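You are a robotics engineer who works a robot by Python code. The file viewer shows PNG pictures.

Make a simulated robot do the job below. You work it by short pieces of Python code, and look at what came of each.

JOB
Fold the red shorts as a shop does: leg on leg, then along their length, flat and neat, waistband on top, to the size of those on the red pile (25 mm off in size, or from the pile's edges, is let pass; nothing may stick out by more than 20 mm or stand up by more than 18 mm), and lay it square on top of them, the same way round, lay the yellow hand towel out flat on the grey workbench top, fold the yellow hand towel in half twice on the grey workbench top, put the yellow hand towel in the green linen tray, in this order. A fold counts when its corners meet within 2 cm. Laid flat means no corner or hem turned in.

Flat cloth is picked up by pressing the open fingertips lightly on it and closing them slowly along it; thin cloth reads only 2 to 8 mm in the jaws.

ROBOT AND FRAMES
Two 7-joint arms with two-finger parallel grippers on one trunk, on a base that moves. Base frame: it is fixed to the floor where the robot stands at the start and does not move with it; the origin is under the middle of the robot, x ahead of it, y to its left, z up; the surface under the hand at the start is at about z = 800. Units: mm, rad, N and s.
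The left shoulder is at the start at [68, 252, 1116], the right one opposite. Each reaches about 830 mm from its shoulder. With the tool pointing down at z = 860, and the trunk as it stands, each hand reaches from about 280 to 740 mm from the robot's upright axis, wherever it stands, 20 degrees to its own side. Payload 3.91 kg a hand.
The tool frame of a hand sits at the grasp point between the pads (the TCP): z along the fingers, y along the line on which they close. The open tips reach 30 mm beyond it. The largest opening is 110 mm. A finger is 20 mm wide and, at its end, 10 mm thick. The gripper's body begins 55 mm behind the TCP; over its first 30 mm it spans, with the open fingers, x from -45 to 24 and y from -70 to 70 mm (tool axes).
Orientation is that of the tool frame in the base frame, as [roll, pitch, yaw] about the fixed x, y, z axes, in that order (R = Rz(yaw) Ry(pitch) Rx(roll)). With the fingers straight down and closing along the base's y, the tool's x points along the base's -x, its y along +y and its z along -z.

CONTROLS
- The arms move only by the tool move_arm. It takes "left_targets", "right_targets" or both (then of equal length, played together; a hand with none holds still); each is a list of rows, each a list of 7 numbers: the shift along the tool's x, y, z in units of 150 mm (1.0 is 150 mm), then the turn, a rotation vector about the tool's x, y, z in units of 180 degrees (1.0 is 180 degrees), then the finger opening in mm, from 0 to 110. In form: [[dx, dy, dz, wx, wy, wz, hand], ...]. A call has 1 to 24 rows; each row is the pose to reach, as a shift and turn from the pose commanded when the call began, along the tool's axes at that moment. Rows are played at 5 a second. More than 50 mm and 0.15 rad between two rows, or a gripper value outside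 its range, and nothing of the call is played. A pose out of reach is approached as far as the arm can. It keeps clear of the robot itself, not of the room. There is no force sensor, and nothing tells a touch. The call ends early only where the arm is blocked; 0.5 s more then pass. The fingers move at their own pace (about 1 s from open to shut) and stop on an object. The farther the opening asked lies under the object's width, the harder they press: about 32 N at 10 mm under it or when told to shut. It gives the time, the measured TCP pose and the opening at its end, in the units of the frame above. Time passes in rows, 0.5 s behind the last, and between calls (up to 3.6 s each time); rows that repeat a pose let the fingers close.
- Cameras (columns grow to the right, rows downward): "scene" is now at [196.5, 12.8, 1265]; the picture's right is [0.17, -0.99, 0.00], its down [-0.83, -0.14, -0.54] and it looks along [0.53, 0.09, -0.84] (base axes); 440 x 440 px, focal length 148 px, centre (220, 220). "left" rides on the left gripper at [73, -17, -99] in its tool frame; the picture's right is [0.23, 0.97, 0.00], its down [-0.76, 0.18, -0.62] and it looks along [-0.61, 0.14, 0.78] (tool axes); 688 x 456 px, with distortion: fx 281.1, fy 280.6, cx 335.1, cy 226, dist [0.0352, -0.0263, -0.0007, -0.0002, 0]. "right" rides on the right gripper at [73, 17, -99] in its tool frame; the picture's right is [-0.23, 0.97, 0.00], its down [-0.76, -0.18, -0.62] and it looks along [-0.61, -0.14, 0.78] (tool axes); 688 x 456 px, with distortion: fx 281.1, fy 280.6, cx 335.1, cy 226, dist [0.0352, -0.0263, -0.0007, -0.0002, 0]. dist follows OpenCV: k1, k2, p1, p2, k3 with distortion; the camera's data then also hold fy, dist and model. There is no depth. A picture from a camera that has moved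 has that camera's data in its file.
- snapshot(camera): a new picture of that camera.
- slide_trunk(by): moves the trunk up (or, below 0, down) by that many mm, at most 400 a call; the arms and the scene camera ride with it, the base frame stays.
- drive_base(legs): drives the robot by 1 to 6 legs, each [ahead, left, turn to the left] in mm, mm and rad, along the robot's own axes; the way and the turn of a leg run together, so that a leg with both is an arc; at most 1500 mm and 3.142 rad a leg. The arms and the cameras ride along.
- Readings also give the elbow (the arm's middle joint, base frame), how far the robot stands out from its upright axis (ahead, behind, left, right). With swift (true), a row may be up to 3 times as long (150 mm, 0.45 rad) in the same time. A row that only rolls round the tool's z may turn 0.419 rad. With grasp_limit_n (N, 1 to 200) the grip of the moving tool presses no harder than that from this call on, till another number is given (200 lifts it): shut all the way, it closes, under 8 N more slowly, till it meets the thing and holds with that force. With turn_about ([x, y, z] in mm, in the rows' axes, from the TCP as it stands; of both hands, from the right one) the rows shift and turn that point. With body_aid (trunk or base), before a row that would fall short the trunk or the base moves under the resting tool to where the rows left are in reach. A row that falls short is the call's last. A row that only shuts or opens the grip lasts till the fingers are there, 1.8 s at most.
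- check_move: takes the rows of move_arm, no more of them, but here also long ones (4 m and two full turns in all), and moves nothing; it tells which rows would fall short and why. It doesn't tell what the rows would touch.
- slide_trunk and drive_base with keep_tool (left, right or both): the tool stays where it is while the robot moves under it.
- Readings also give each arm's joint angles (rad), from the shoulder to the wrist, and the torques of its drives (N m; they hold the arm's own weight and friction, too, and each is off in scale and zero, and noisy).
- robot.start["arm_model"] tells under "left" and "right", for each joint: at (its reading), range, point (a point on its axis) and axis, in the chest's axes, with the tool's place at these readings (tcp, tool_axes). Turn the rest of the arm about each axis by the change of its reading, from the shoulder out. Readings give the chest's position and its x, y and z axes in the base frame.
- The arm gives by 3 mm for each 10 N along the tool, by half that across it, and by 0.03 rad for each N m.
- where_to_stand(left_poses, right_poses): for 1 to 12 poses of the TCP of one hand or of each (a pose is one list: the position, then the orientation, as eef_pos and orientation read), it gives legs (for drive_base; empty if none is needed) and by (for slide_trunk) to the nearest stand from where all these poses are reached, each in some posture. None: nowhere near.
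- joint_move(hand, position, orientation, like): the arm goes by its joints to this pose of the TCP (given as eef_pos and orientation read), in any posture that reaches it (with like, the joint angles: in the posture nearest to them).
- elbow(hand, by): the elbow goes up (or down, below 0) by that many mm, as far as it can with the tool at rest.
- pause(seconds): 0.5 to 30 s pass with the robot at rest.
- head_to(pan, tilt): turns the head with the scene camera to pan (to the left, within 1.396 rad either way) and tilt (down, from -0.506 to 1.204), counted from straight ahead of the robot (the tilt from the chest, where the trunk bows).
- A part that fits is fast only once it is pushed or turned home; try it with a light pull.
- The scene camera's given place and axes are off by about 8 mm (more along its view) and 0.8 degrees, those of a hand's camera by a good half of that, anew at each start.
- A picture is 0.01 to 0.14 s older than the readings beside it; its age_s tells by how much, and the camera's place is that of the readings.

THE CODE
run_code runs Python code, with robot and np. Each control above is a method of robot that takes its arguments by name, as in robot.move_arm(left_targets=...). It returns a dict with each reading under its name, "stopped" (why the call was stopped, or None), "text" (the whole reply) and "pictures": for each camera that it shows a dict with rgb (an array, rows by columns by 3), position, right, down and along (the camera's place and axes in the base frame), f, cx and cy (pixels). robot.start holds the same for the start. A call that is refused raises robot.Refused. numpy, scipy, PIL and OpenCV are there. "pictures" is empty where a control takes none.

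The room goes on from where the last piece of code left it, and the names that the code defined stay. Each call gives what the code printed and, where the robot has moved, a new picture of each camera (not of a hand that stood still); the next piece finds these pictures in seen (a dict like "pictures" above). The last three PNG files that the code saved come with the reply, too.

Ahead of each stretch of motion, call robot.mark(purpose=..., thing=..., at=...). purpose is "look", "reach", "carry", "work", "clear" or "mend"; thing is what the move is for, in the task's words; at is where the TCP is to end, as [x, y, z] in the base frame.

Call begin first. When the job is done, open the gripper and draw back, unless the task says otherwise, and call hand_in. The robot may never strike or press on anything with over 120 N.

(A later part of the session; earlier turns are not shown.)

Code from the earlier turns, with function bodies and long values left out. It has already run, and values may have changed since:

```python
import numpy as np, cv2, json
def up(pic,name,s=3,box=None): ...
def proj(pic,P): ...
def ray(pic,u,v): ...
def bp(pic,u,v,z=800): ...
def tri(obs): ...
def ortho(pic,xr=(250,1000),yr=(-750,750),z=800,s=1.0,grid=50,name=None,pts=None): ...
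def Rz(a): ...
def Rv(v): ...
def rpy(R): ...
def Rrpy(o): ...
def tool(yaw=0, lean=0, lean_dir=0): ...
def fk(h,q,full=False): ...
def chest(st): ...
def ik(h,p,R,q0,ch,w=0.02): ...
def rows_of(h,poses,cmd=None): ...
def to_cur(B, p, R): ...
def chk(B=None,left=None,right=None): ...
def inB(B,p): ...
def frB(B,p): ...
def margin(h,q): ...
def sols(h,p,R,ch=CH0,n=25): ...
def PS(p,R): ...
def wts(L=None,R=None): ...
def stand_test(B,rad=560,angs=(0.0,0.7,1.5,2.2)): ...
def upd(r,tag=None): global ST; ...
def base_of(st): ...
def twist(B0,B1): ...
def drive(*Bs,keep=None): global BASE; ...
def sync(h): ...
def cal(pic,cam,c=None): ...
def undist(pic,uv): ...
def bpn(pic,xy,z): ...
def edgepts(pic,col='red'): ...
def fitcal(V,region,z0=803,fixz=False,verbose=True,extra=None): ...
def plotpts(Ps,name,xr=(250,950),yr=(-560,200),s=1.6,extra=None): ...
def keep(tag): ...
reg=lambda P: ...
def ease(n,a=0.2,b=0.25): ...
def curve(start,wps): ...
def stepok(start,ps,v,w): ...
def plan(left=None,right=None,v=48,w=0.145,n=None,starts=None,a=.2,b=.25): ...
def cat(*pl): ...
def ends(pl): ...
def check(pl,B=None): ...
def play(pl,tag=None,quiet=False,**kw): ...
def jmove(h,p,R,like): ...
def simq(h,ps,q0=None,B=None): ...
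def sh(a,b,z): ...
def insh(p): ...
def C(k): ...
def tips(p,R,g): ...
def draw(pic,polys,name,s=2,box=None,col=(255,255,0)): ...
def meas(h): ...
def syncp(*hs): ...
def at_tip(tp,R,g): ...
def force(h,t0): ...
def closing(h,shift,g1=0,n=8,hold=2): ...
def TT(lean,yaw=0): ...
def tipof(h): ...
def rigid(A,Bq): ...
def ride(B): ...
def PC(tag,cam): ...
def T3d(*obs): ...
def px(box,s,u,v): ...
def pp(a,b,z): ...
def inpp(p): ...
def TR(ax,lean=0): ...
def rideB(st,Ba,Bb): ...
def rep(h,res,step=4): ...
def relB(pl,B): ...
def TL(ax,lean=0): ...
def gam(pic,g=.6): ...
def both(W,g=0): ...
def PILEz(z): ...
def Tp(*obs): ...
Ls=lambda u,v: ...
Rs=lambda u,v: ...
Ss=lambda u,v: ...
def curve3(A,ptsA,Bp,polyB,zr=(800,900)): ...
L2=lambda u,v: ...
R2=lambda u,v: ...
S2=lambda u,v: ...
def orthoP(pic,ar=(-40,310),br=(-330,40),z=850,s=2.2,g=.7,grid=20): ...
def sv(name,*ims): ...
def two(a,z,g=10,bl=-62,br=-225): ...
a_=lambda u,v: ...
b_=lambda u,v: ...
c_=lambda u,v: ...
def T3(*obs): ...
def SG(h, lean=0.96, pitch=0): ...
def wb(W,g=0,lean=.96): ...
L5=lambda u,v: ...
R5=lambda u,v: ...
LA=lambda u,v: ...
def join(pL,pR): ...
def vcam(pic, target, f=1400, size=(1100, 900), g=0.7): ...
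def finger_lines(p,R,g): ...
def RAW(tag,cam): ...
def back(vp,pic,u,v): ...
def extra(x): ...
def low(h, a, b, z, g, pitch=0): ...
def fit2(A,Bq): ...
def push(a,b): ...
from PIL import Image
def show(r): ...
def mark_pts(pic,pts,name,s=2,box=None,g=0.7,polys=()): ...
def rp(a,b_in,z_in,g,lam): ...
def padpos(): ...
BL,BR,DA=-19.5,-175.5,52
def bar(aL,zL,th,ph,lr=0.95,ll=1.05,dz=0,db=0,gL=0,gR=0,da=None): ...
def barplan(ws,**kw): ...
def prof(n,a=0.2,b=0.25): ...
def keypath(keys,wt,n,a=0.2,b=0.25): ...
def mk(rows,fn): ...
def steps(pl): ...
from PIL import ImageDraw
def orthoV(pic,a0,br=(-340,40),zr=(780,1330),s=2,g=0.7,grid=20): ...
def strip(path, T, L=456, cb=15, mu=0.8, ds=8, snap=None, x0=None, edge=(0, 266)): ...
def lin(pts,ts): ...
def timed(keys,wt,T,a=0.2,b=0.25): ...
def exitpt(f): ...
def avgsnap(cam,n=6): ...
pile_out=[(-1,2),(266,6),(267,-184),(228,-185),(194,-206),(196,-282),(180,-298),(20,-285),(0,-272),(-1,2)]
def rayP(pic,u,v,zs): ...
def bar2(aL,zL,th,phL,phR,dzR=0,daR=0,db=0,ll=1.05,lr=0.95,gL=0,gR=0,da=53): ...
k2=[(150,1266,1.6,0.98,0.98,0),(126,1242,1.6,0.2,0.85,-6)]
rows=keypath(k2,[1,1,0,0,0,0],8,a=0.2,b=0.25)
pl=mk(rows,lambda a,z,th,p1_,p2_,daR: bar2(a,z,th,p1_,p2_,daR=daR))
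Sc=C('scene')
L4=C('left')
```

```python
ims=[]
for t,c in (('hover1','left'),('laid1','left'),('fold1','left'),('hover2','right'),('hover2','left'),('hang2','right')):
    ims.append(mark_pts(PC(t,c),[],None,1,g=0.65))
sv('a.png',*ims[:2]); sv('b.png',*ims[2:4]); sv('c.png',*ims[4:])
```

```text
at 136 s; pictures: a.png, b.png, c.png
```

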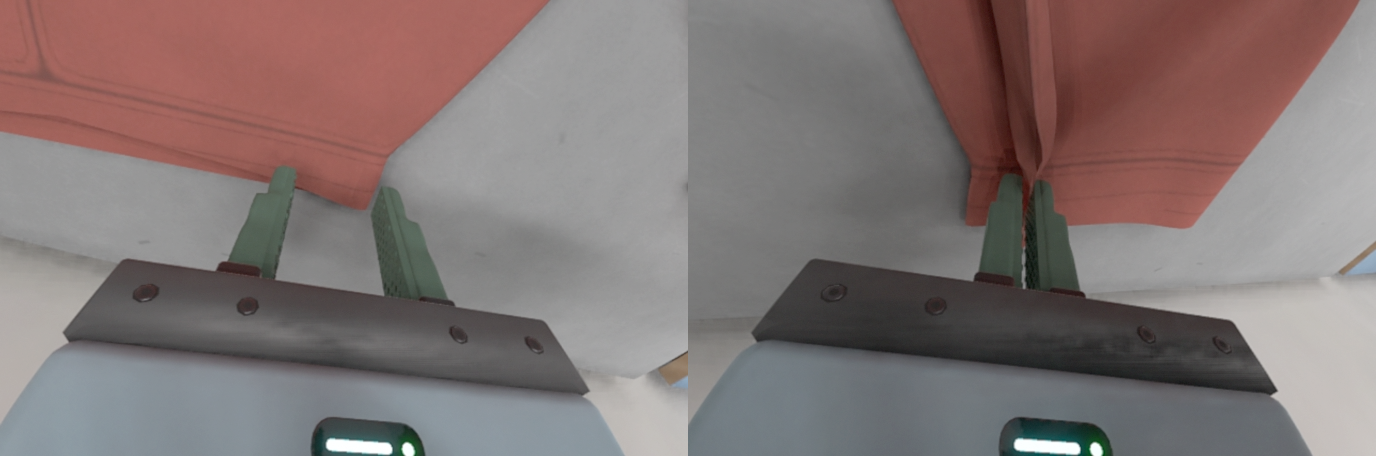

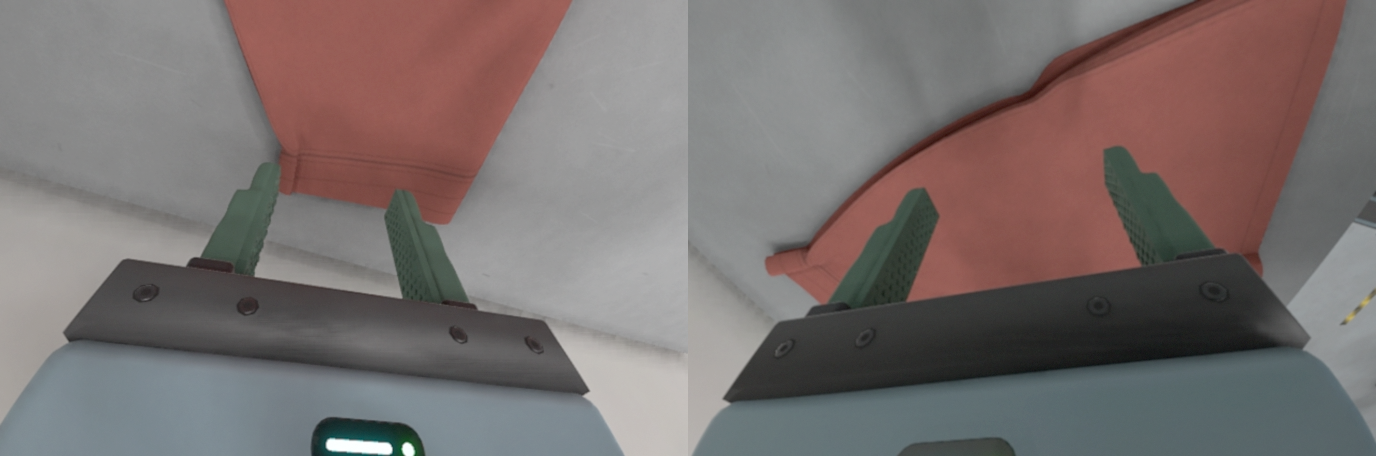

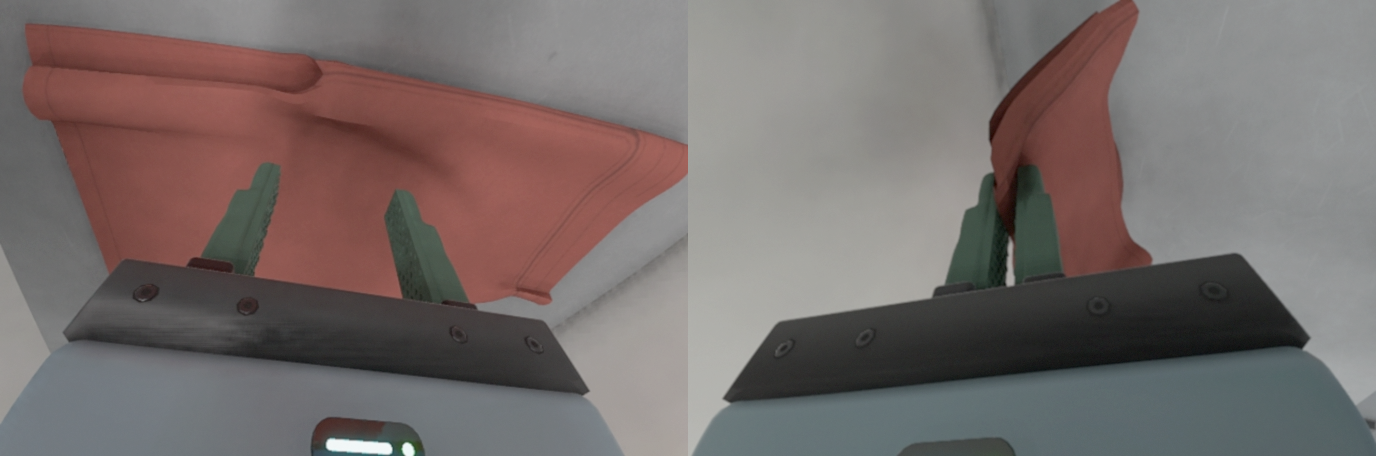

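```python
k3=[(126,1242,1.6,0.2,0.85,-6),(85,1198,1.6,0.2,0.65,-4),(45,1145,1.57,0.25,0.42,-2),(32,1108,1.52,0.3,0.3,0)]
rows=keypath(k3,[1,1,0,0,0,0],10,a=0.2,b=0.25)
pl=mk(rows,lambda a,z,th,p1_,p2_,daR: bar2(a,z,th,p1_,p2_,daR=daR))
steps(pl); check(pl)
for h in pl: rep(h,simq(h,pl[h]))
```

```text
left rows 10 max step 20.2 mm 0.022 rad
right rows 10 max step 19.4 mm 0.070 rad
rows 10 | every row is in reach
left maxerr 0.0 minmargin [1.  1.3 1.8 0.3 0.7 0.6 2.1] maxstep 0.08 end [ 1.6  1.2 -0.7  2.2  2.2 -1.   0.8]
right maxerr 0.0 minmargin [1.1 1.  1.7 0.2 1.4 0.8 1.6] maxstep 0.06 end [ 1.6  0.7 -0.9  2.3  1.4 -1.1  1.4]
at 136 s; pictures: scene
```

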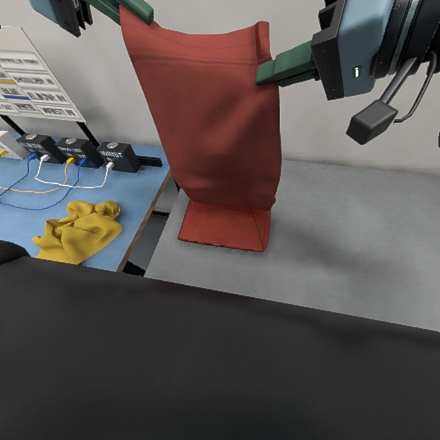

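```python
robot.mark(purpose='work',thing='red shorts',at=[float(x) for x in pl['left'][-1][0]])
r=play(pl); padpos()
```

```text
t 138.7 stopped None
left pos [ 403.4  496.  1118.2] err [-0.9  0.3  1.1] gap 4.6 q [1.54, 1.24, -0.65, 2.24, 2.17, -1.02, 0.75]
right pos [ 419.9  288.6 1068.3] err [-0.  -1.3  1.7] gap 3.9 q [1.61, 0.66, -0.85, 2.32, 1.43, -1.14, 1.35]
left 1 [ 31.5 -18. ] 1102.0
left -1 [ 30.4 -20.3] 1105.8
right 1 [  28.6 -175.6] 1053.2
right -1 [  29.5 -177.8] 1050.2
at 139 s; pictures: scene, right, left
```

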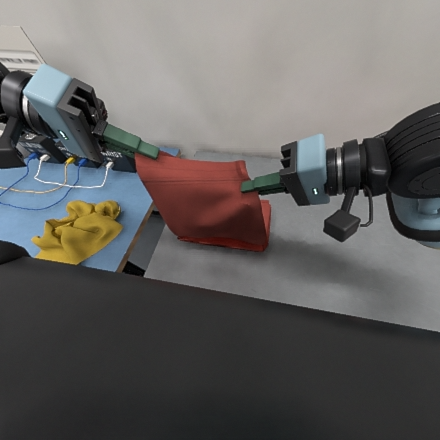

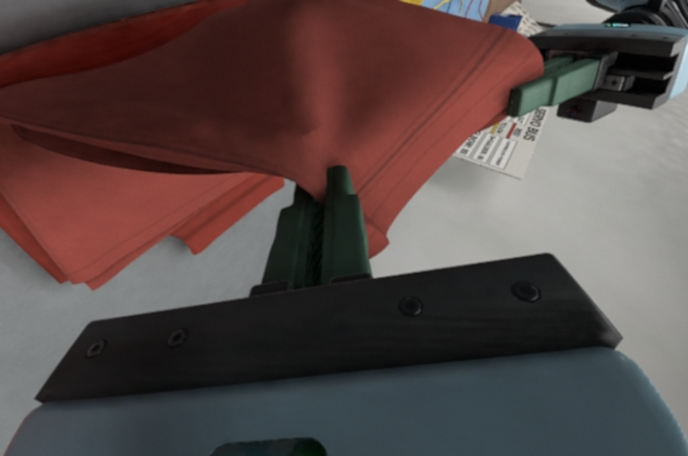

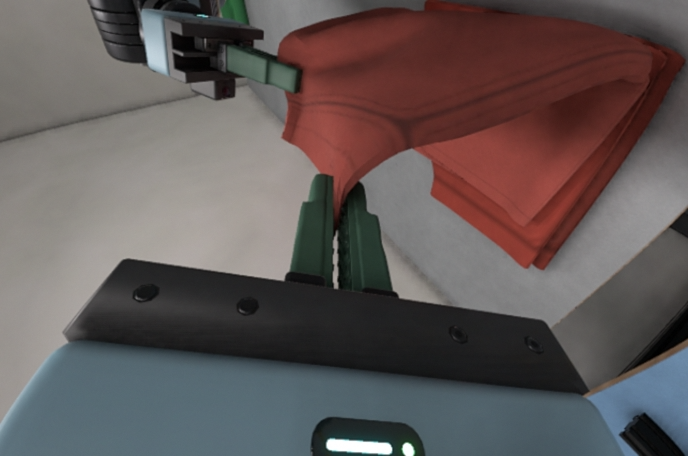

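```python
for c in ('scene','left','right'): seen[c]=avgsnap(c,3)
keep('turn3')
Sc=C('scene'); L4=C('left'); R4=C('right')
sv('a.png',orthoP(L4,ar=(-50,300),br=(-330,40),z=836,s=2.6,g=0.55))
sv('b.png',orthoP(R4,ar=(-50,300),br=(-340,30),z=836,s=2.6,g=0.55))
mark_pts(R4,[],'c.png',3.3,(0,0,420,300),g=0.55)
```

```text
at 139 s; pictures: a.png, b.png, c.png
```

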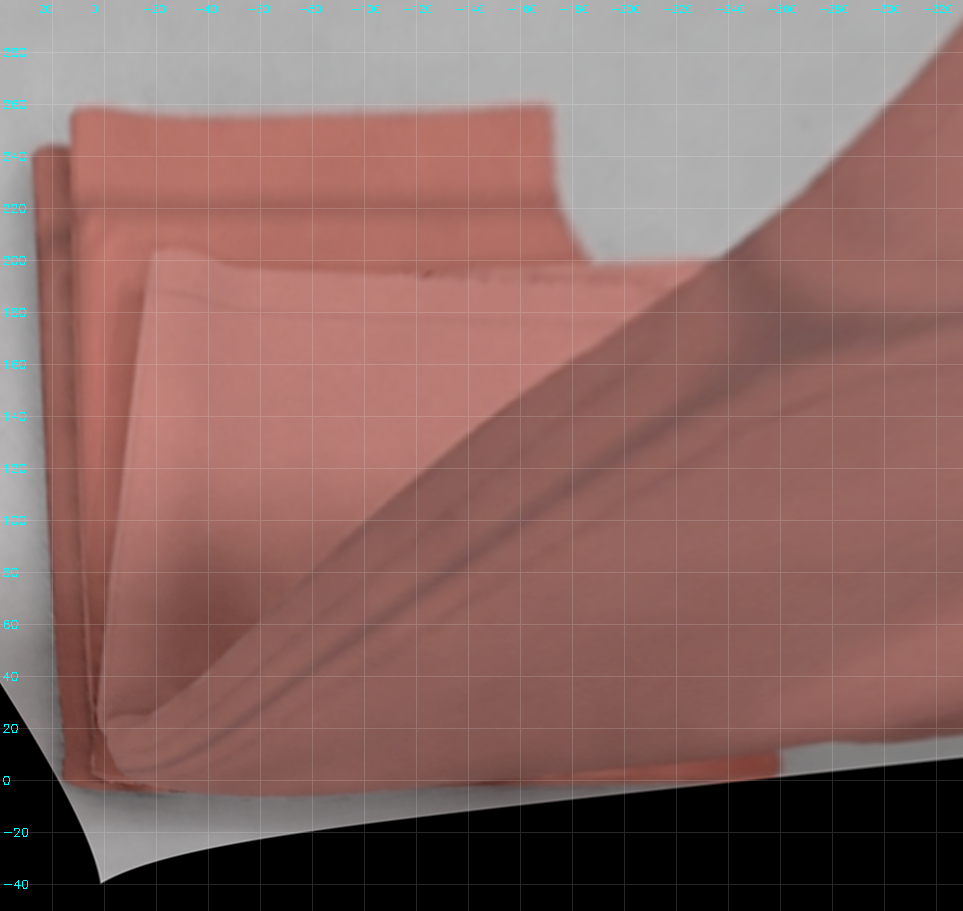

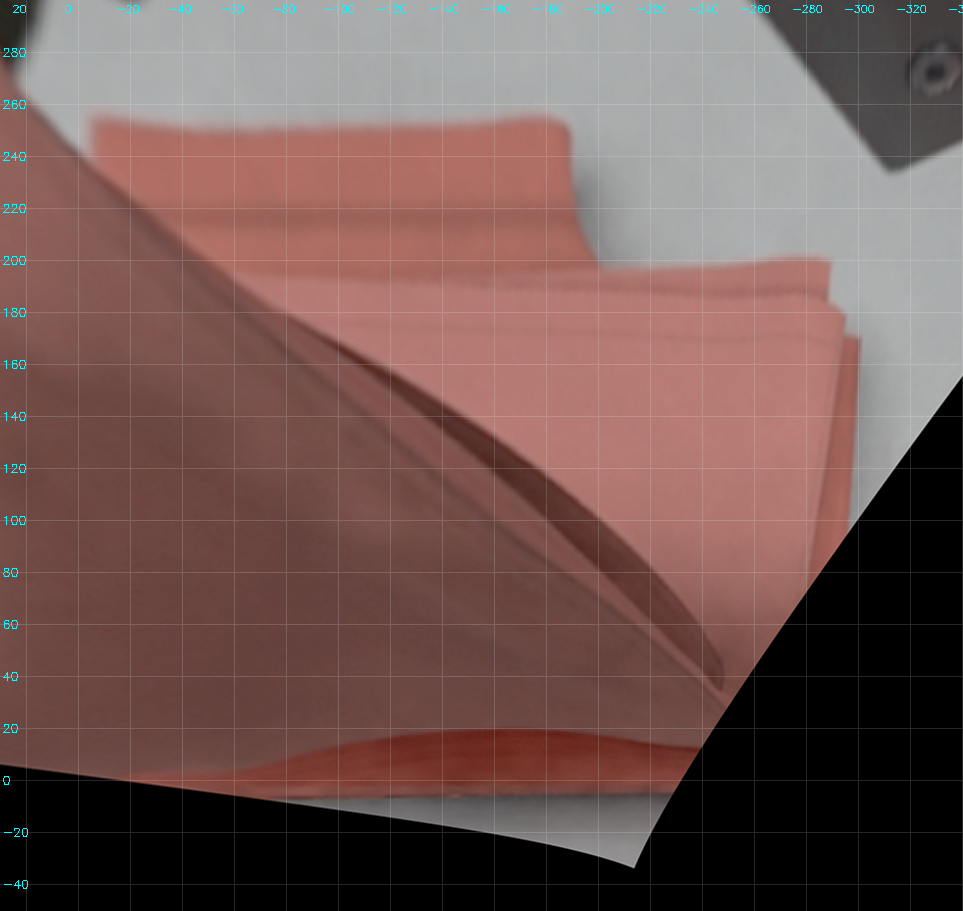

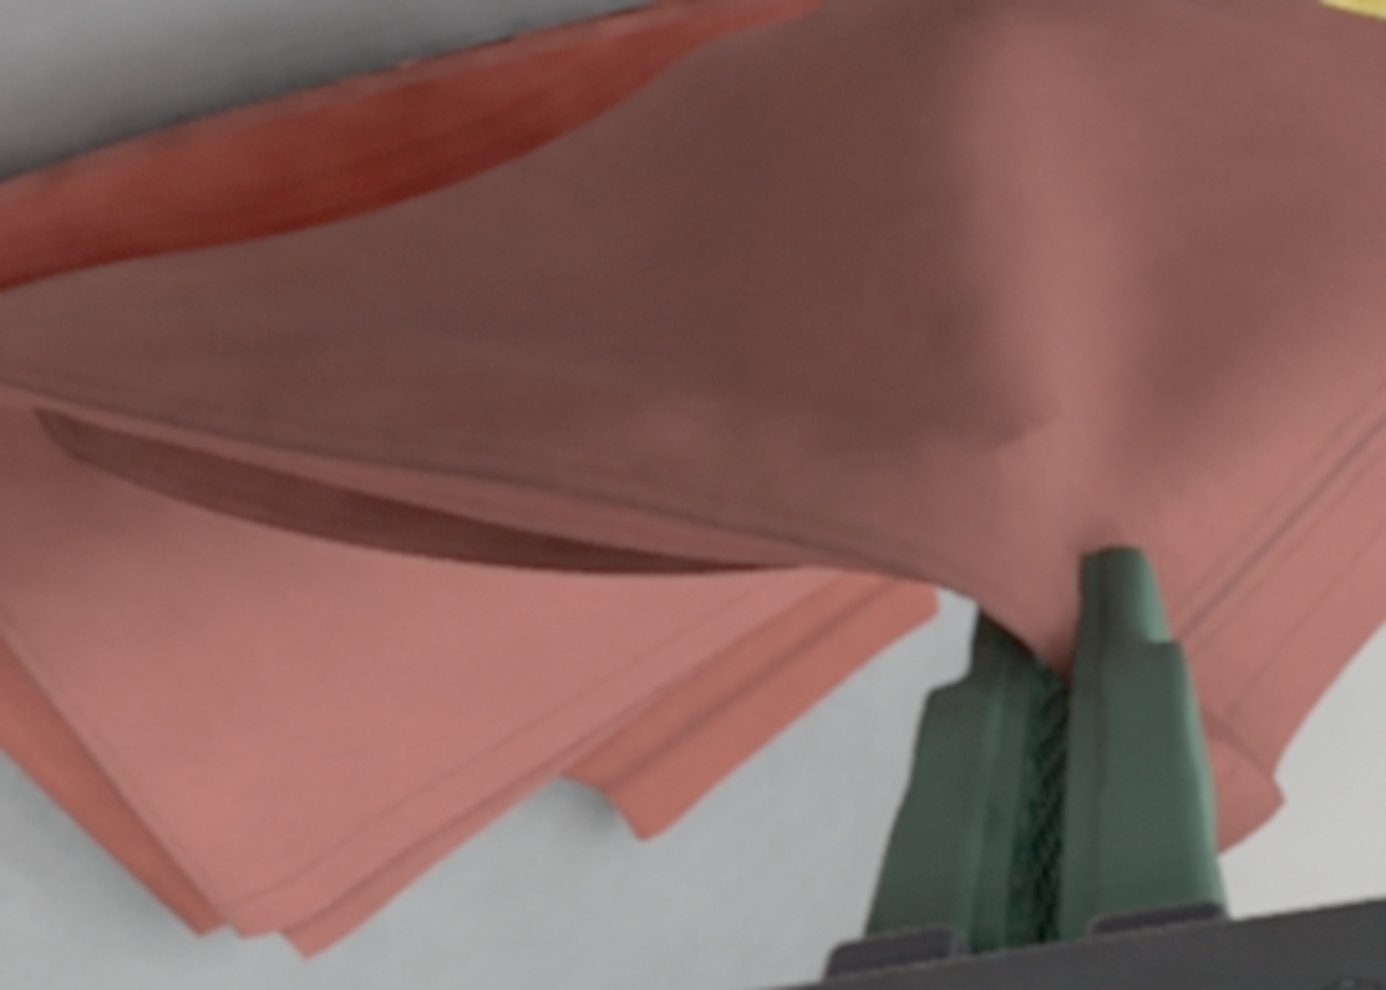

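```python
def initshape(ex,hem,L,ds):
    N=int(round(L/ds))+2; ds=L/(N-2)
    from scipy.optimize import brentq
    def poly(x):
        r=25; th=np.linspace(np.pi,1.5*np.pi,12)
        return np.vstack([[ex],np.stack([x+r+r*np.cos(th),832.5+r+r*np.sin(th)],1),[(hem,832.5)]])
    x=brentq(lambda x: np.sum(np.linalg.norm(np.diff(poly(x),axis=0),axis=1))-L,-80,120)
    P=poly(x); s=np.concatenate([[0],np.cumsum(np.linalg.norm(np.diff(P,axis=0),axis=1))])
    X=np.stack([np.interp(np.arange(N-1)*ds,s,P[:,k]) for k in (0,1)],1)
    return np.vstack([X[0]+[ds,0],X]),x
k4=[(32,1104,0.9),(75,1073,0.9),(140,1010,0.8),(200,932,0.55),(238,870,0.25),(250,846,0.05)]
f4=exitpt(timed(k4,[1,1,0],2.5,.2,.3))
X0,x=initshape(f4(0)[:2],199,456,8); print(x)
out=strip(f4,2.9,L=456,cb=15,mu=0.7,ds=8,snap=0.25,x0=X0,edge=(-1,266))
im=Image.new('RGB',(1000,1000),'white'); d=ImageDraw.Draw(im)
for t,X in out:
    d.line([((a+40)*3,(1130-z)*3) for a,z in X],fill=(200,0,0))
    v=X[1]-X[6]; print(round(t,2),X[1].round(),'theta %.2f'%np.arctan2(v[1],v[0]),'fold',X[:,0].min().round(),'hem',X[-1,0].round())
d.rectangle([39*3,300*3,306*3,330*3],outline='black'); im.save('a.png')
```

```text
-0.6342833938527942
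0.0 [  21. 1099.] theta 1.48 fold -0.0 hem 199.0
0.25 [  34. 1090.] theta 1.48 fold -2.0 hem 199.0
0.5 [  64. 1068.] theta 1.42 fold -9.0 hem 199.0
0.75 [  95. 1040.] theta 1.40 fold -5.0 hem 199.0
1.0 [ 124. 1011.] theta 1.44 fold 10.0 hem 199.0
1.25 [151. 980.] theta 1.41 fold 10.0 hem 199.0
1.5 [176. 947.] theta 1.41 fold 10.0 hem 199.0
1.75 [199. 914.] theta 1.46 fold 10.0 hem 199.0
2.0 [220. 882.] theta 1.66 fold 10.0 hem 199.0
2.25 [235. 858.] theta 1.35 fold 10.0 hem 199.0
2.5 [240. 849.] theta 1.00 fold 10.0 hem 199.0
2.75 [240. 849.] theta 1.00 fold 10.0 hem 199.0
2.9 [240. 849.] theta 1.00 fold 10.0 hem 199.0
at 139 s; pictures: a.png
```

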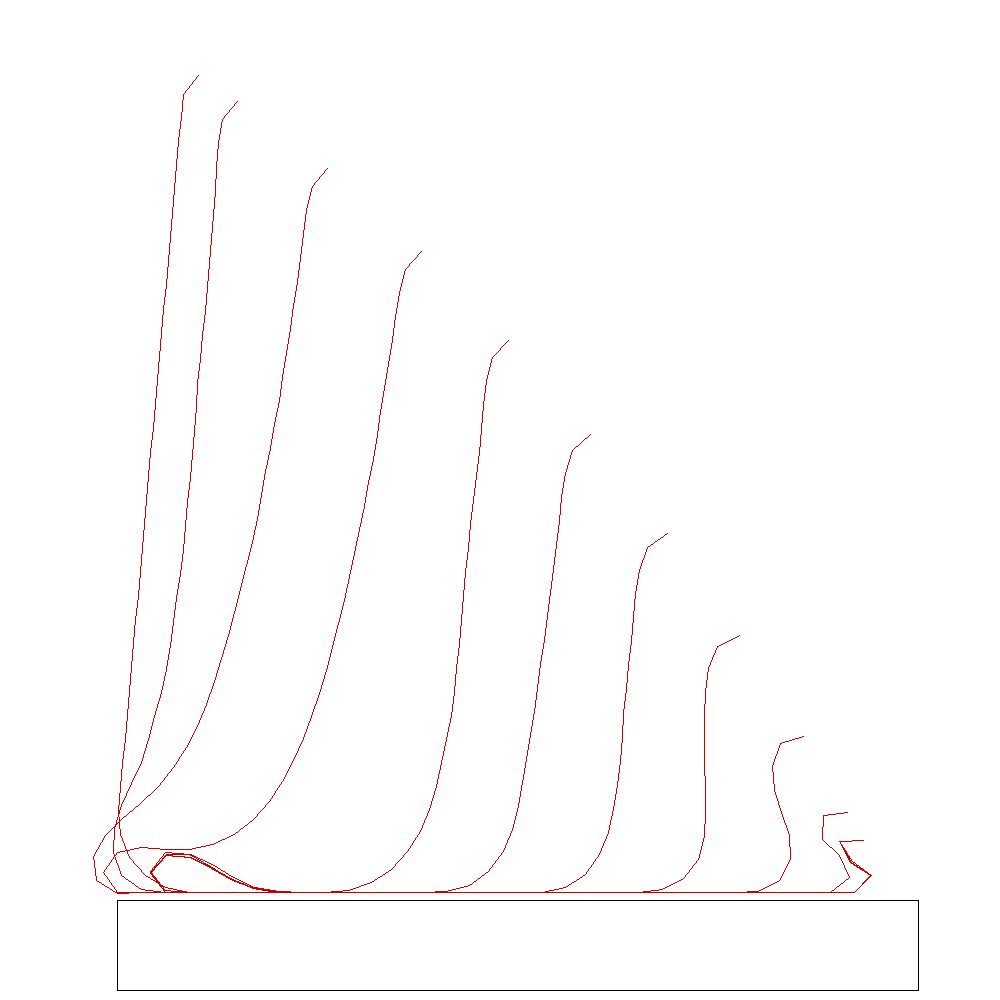

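```python
def trial(k4,cb=22,mu=0.7,draw_=None):
    f4=exitpt(timed(k4,[1,1,0],2.5,.2,.3))
    X0,x=initshape(f4(0)[:2],199,456,9)
    out=strip(f4,2.8,L=456,cb=cb,mu=mu,ds=9,snap=0.28,x0=X0,edge=(-40,300))
    print([(round(X[1,0]),round(X[1,1]),'%.2f'%np.arctan2(*(X[1]-X[6])[::-1]),round(X[:,0].min())) for t,X in out])
    if draw_:
        im=Image.new('RGB',(1000,1000),'white'); d=ImageDraw.Draw(im)
        for t,X in out: d.line([((a+40)*3,(1130-z)*3) for a,z in X],fill=(200,0,0))
        d.rectangle([39*3,300*3,306*3,330*3],outline='black'); im.save(draw_)
trial([(32,1104,0.9),(48,1078,0.9),(85,1037,0.9),(140,982,0.8),(200,922,0.55),(238,874,0.25),(250,846,0.05)],draw_='a.png')
trial([(32,1104,0.9),(52,1082,0.9),(92,1042,0.9),(146,988,0.8),(204,928,0.55),(240,876,0.25),(250,846,0.05)],draw_='b.png')
trial([(32,1104,0.9),(48,1078,0.9),(85,1037,0.9),(140,982,0.8),(200,922,0.55),(238,874,0.25),(250,846,0.05)],cb=16)
```

```text
[(21, 1099, '1.48', -1), (31, 1082, '1.43', -12), (58, 1048, '1.33', -26), (90, 1015, '1.33', -24), (123, 983, '1.36', -4), (156, 951, '1.32', -1), (189, 920, '1.21', -1), (219, 887, '0.88', -1), (235, 860, '0.47', -1), (240, 849, '0.34', 0), (240, 849, '0.34', 0)]
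[(21, 1099, '1.48', -1), (34, 1084, '1.42', -10), (64, 1053, '1.35', -20), (97, 1020, '1.33', -18), (130, 988, '1.38', 3), (163, 956, '1.33', 5), (194, 924, '1.26', 5), (222, 889, '1.08', 5), (236, 860, '0.75', 5), (240, 849, '0.45', 4), (240, 849, '0.44', 3)]
[(21, 1099, '1.48', -1), (31, 1082, '1.48', -8), (58, 1048, '1.38', -23), (91, 1015, '1.39', -14), (123, 983, '1.46', -3), (156, 951, '1.38', -3), (189, 920, '1.24', -3), (218, 887, '0.95', -3), (235, 860, '0.57', -3), (240, 849, '0.36', -3), (240, 849, '0.36', -3)]
at 139 s; pictures: a.png, b.png
```

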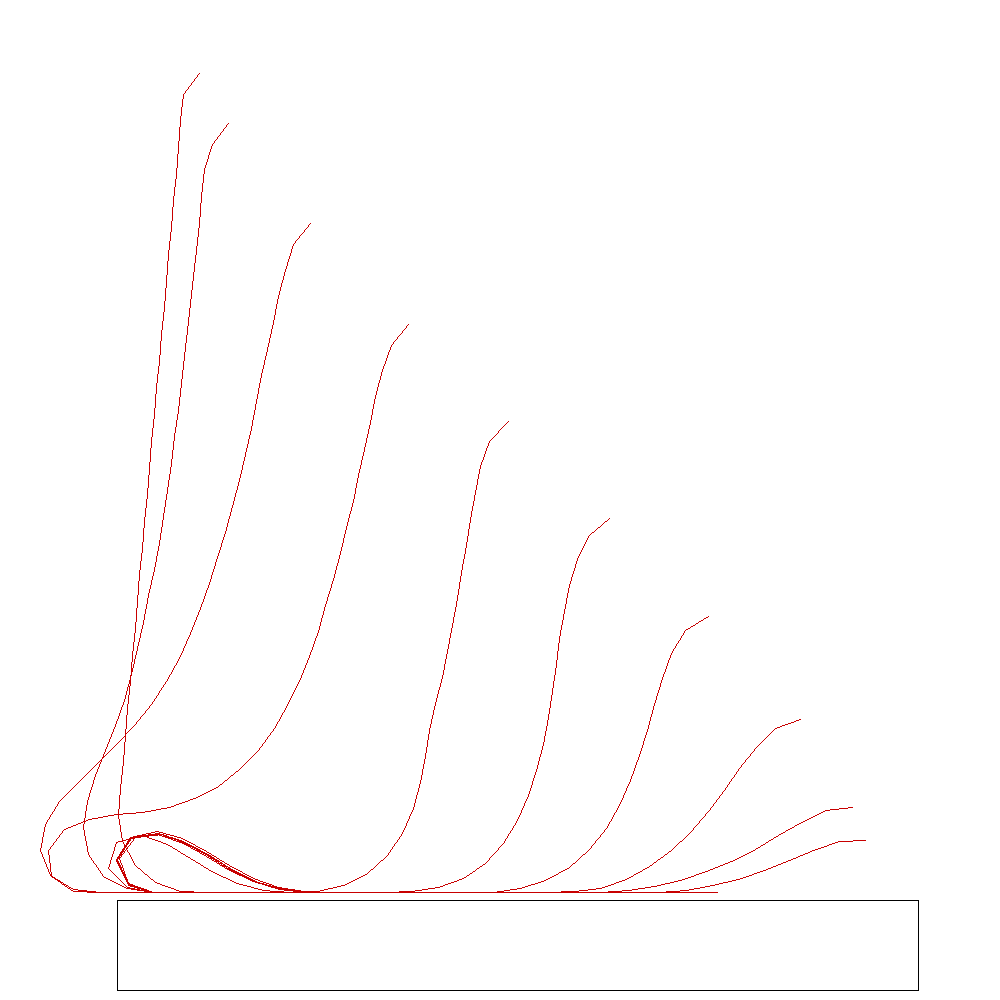

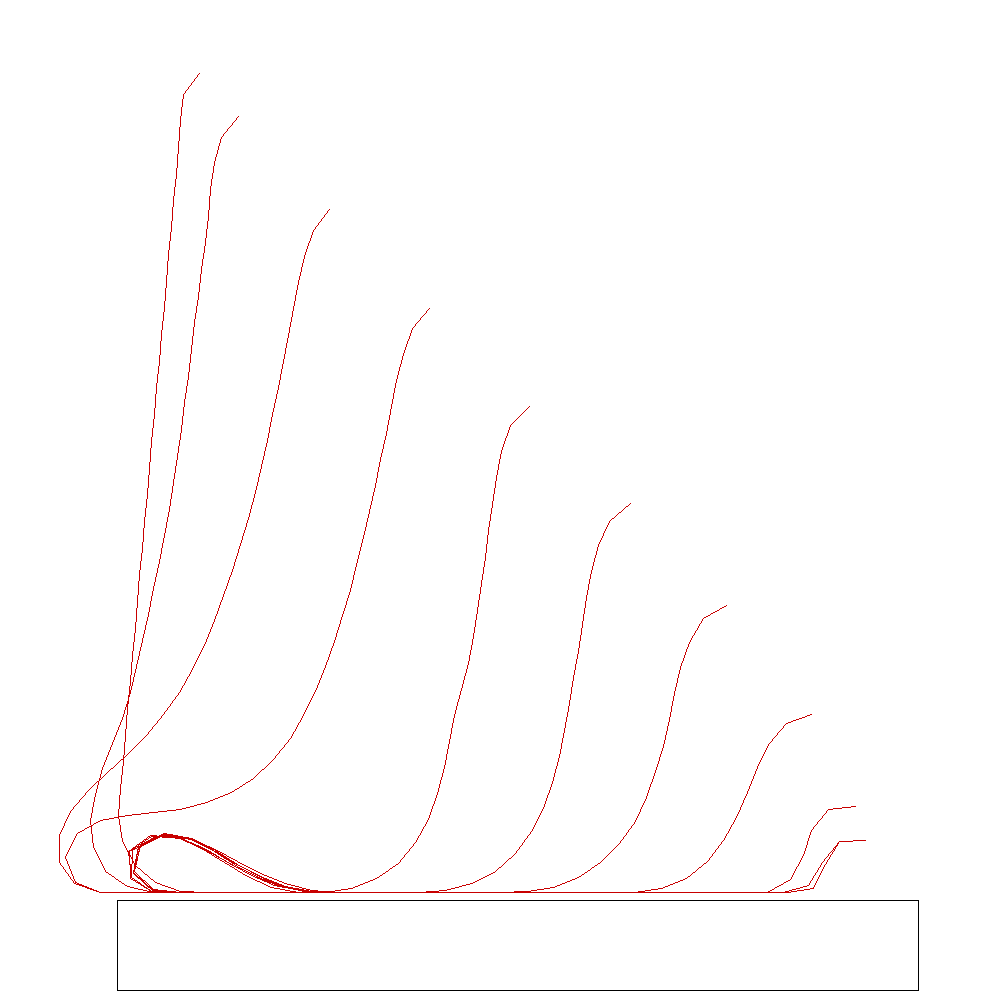

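```python
k4=[(32,1108,1.52,0.3,0.3),(50,1080,1.43,0.32,0.32),(87,1037,1.35,0.35,0.35),(145,976,1.3,0.35,0.35)]
rows=keypath(k4,[1,1,0,0,0],9,a=0.2,b=0.25)
pl=mk(rows,lambda a,z,th,p1_,p2_: bar2(a,z,th,p1_,p2_))
steps(pl)
robot.mark(purpose='work',thing='red shorts',at=[float(x) for x in pl['left'][-1][0]])
r=play(pl); padpos()
```

```text
left rows 9 max step 23.1 mm 0.015 rad
right rows 9 max step 22.5 mm 0.015 rad
t 141.4 stopped None
left pos [512.  504.4 987. ] err [-4.1 -1.7  1.5] gap 4.6 q [1.37, 1.0, -0.8, 1.88, 2.0, -0.99, 0.36]
right pos [520.9 299.8 935.7] err [ 0.7  0.6 -1.1] gap 3.8 q [1.38, 0.61, -0.96, 1.94, 1.37, -0.94, 0.85]
left 1 [141.1 -19.7] 971.0
left -1 [139.7 -22. ] 974.8
right 1 [ 130.9 -173.8] 920.8
right -1 [ 132. -176.] 917.8
at 142 s; pictures: scene, right, left
```

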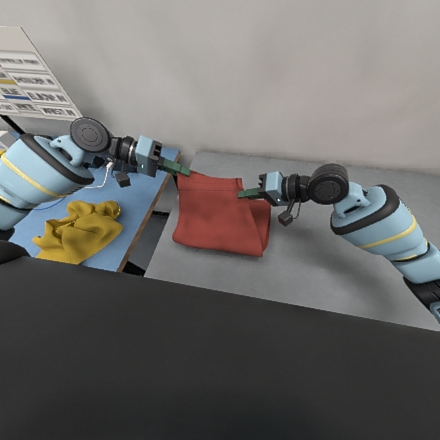

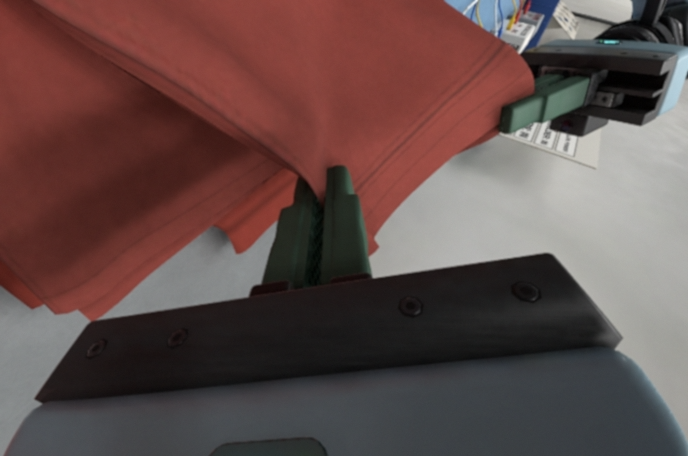

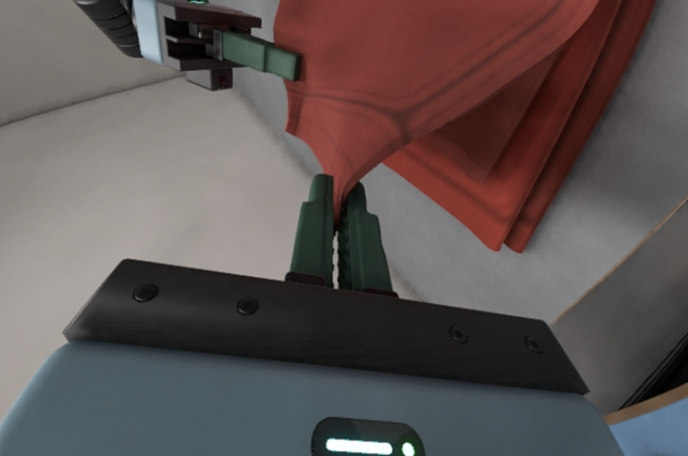

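```python
for c in ('scene','left','right'): seen[c]=avgsnap(c,3)
keep('fold3')
Sc=C('scene')
def withpile(im,ar,br,s,col=(255,255,0)):
    d=ImageDraw.Draw(im); d.line([((br[1]-b)*s,(ar[1]-a)*s) for a,b in pile_out],fill=col); return im
ar=(-70,300); br=(-330,50)
sv('a.png',withpile(orthoP(Sc,ar=ar,br=br,z=845,s=2.5,g=0.6),ar,br,2.5))
mark_pts(Sc,[],'b.png',8,(160,160,300,275),g=0.6)
mark_pts(C('right'),[],'c.png',3.3,(0,0,420,330),g=0.55)
```

```text
Traceback (most recent call last):
  File "code124", line 8, in <module>
    sv('a.png',withpile(orthoP(Sc,ar=ar,br=br,z=845,s=2.5,g=0.6),ar,br,2.5))
               ~~~~~~~~^^^^^^^^^^^^^^^^^^^^^^^^^^^^^^^^^^^^^^^^^^^^^^^^^^^^
  File "code124", line 6, in withpile
    d=ImageDraw.Draw(im); d.line([((br[1]-b)*s,(ar[1]-a)*s) for a,b in pile_out],fill=col); return im
AttributeError: 'numpy.ndarray' object has no attribute '_ensure_mutable'
at 142 s; pictures: none, as the robot has not moved
```

```python
def oP(pic,ar=(-70,320),br=(-340,50),z=845,s=2.5,g=0.6):
    im=Image.fromarray(np.array(orthoP(pic,ar=ar,br=br,z=z,s=s,g=g)))
    d=ImageDraw.Draw(im); d.line([((br[1]-b)*s,(ar[1]-a)*s) for a,b in pile_out],fill=(255,255,0)); return im
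oP(Sc).save('a.png')
mark_pts(Sc,[],'b.png',8,(160,160,300,275),g=0.6)
mark_pts(C('right'),[],'c.png',3.3,(0,0,420,330),g=0.55)
```

```text
at 142 s; pictures: a.png, b.png, c.png
```

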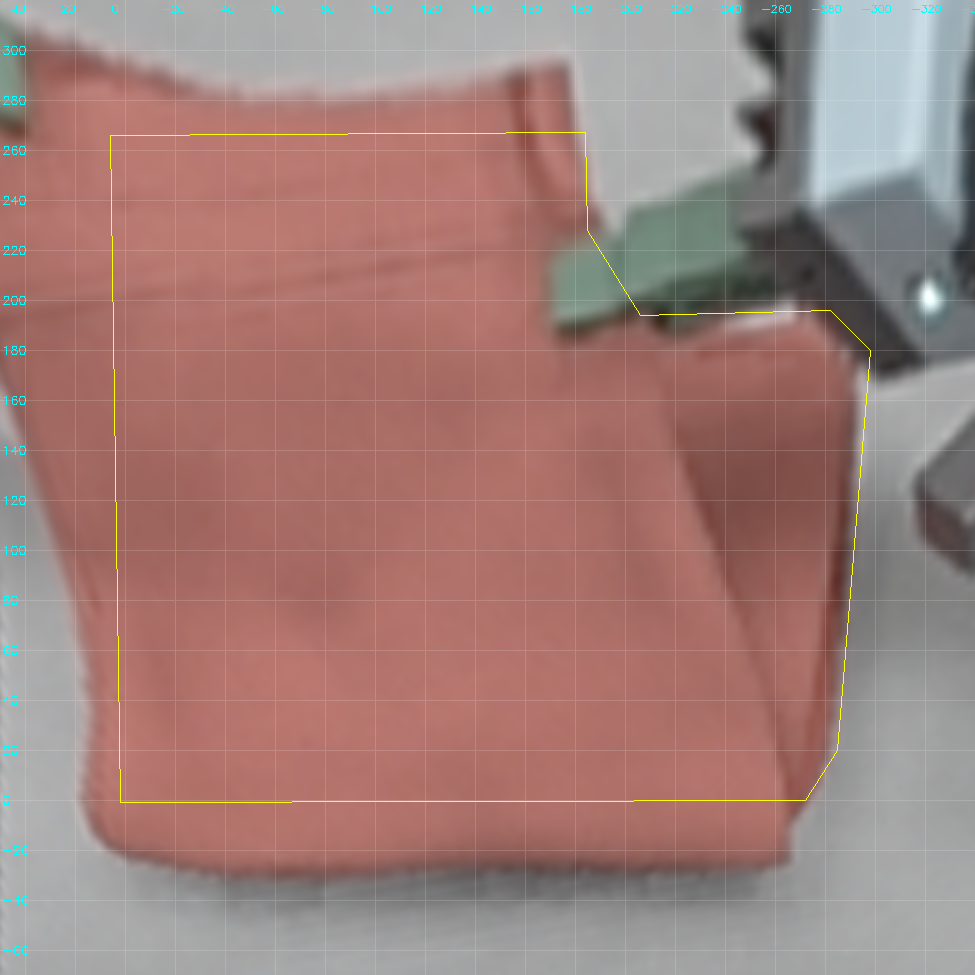

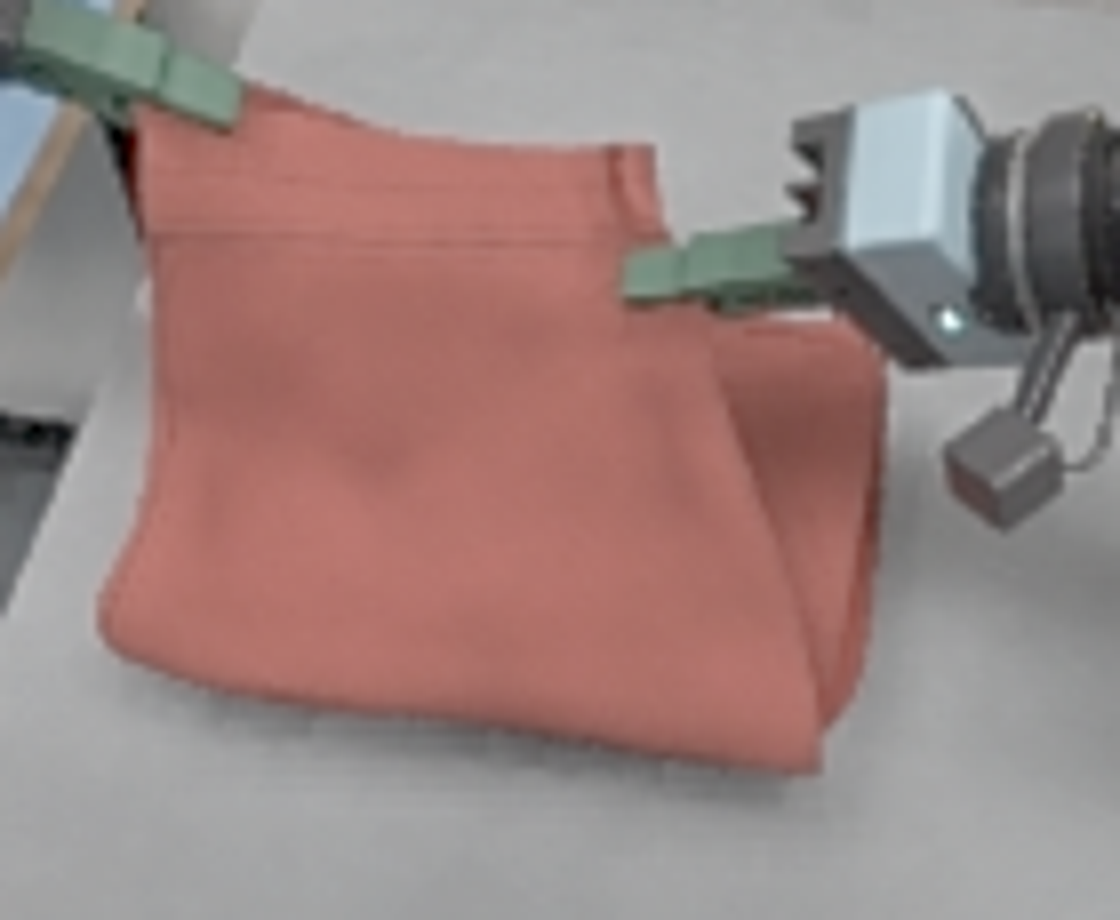

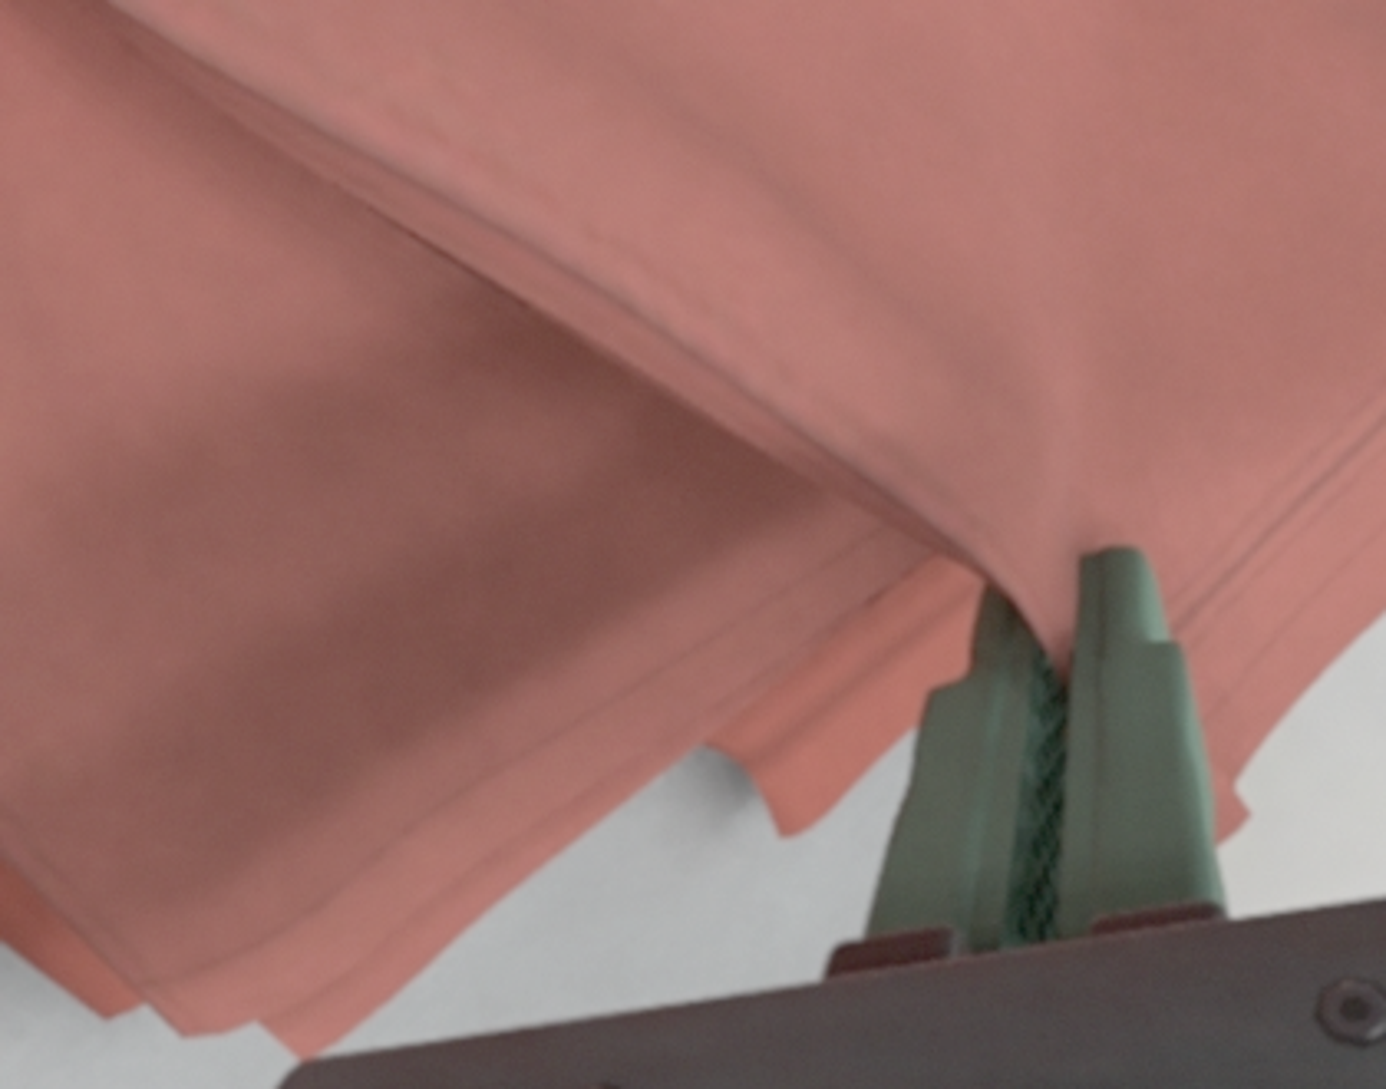

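```python
syncp()
k5=[(141,976,1.3,0.35,0.35),(172,956,1.2,0.35,0.35),(202,928,1.05,0.32,0.32)]
rows=keypath(k5,[1,1,0,0,0],6,a=0.2,b=0.25)
pl=mk(rows,lambda a,z,th,p1_,p2_: bar2(a,z,th,p1_,p2_))
steps(pl)
robot.mark(purpose='work',thing='red shorts',at=[float(x) for x in pl['left'][-1][0]])
r=play(pl); padpos()
seen['scene']=avgsnap('scene',3); 
oP(cal(seen['scene'],'scene') if False else C('scene')).save('a.png')
```

```text
left rows 6 max step 15.5 mm 0.014 rad
right rows 6 max step 13.4 mm 0.014 rad
t 143.5 stopped None
left pos [574.2 514.2 936.4] err [ 0.9  2.8 -1.4] gap 4.6 q [1.4, 0.84, -0.86, 1.58, 2.0, -1.06, 0.19]
right pos [566.7 302.8 896.1] err [ 1.4 -0.5  1.9] gap 3.8 q [1.39, 0.54, -0.99, 1.71, 1.46, -0.91, 0.66]
left 1 [203.7 -15.5] 920.1
left -1 [202.4 -17.9] 923.9
right 1 [ 176.4 -175.1] 880.9
right -1 [ 177.4 -177.3] 878.0
at 143 s; pictures: scene, right, left, a.png
```

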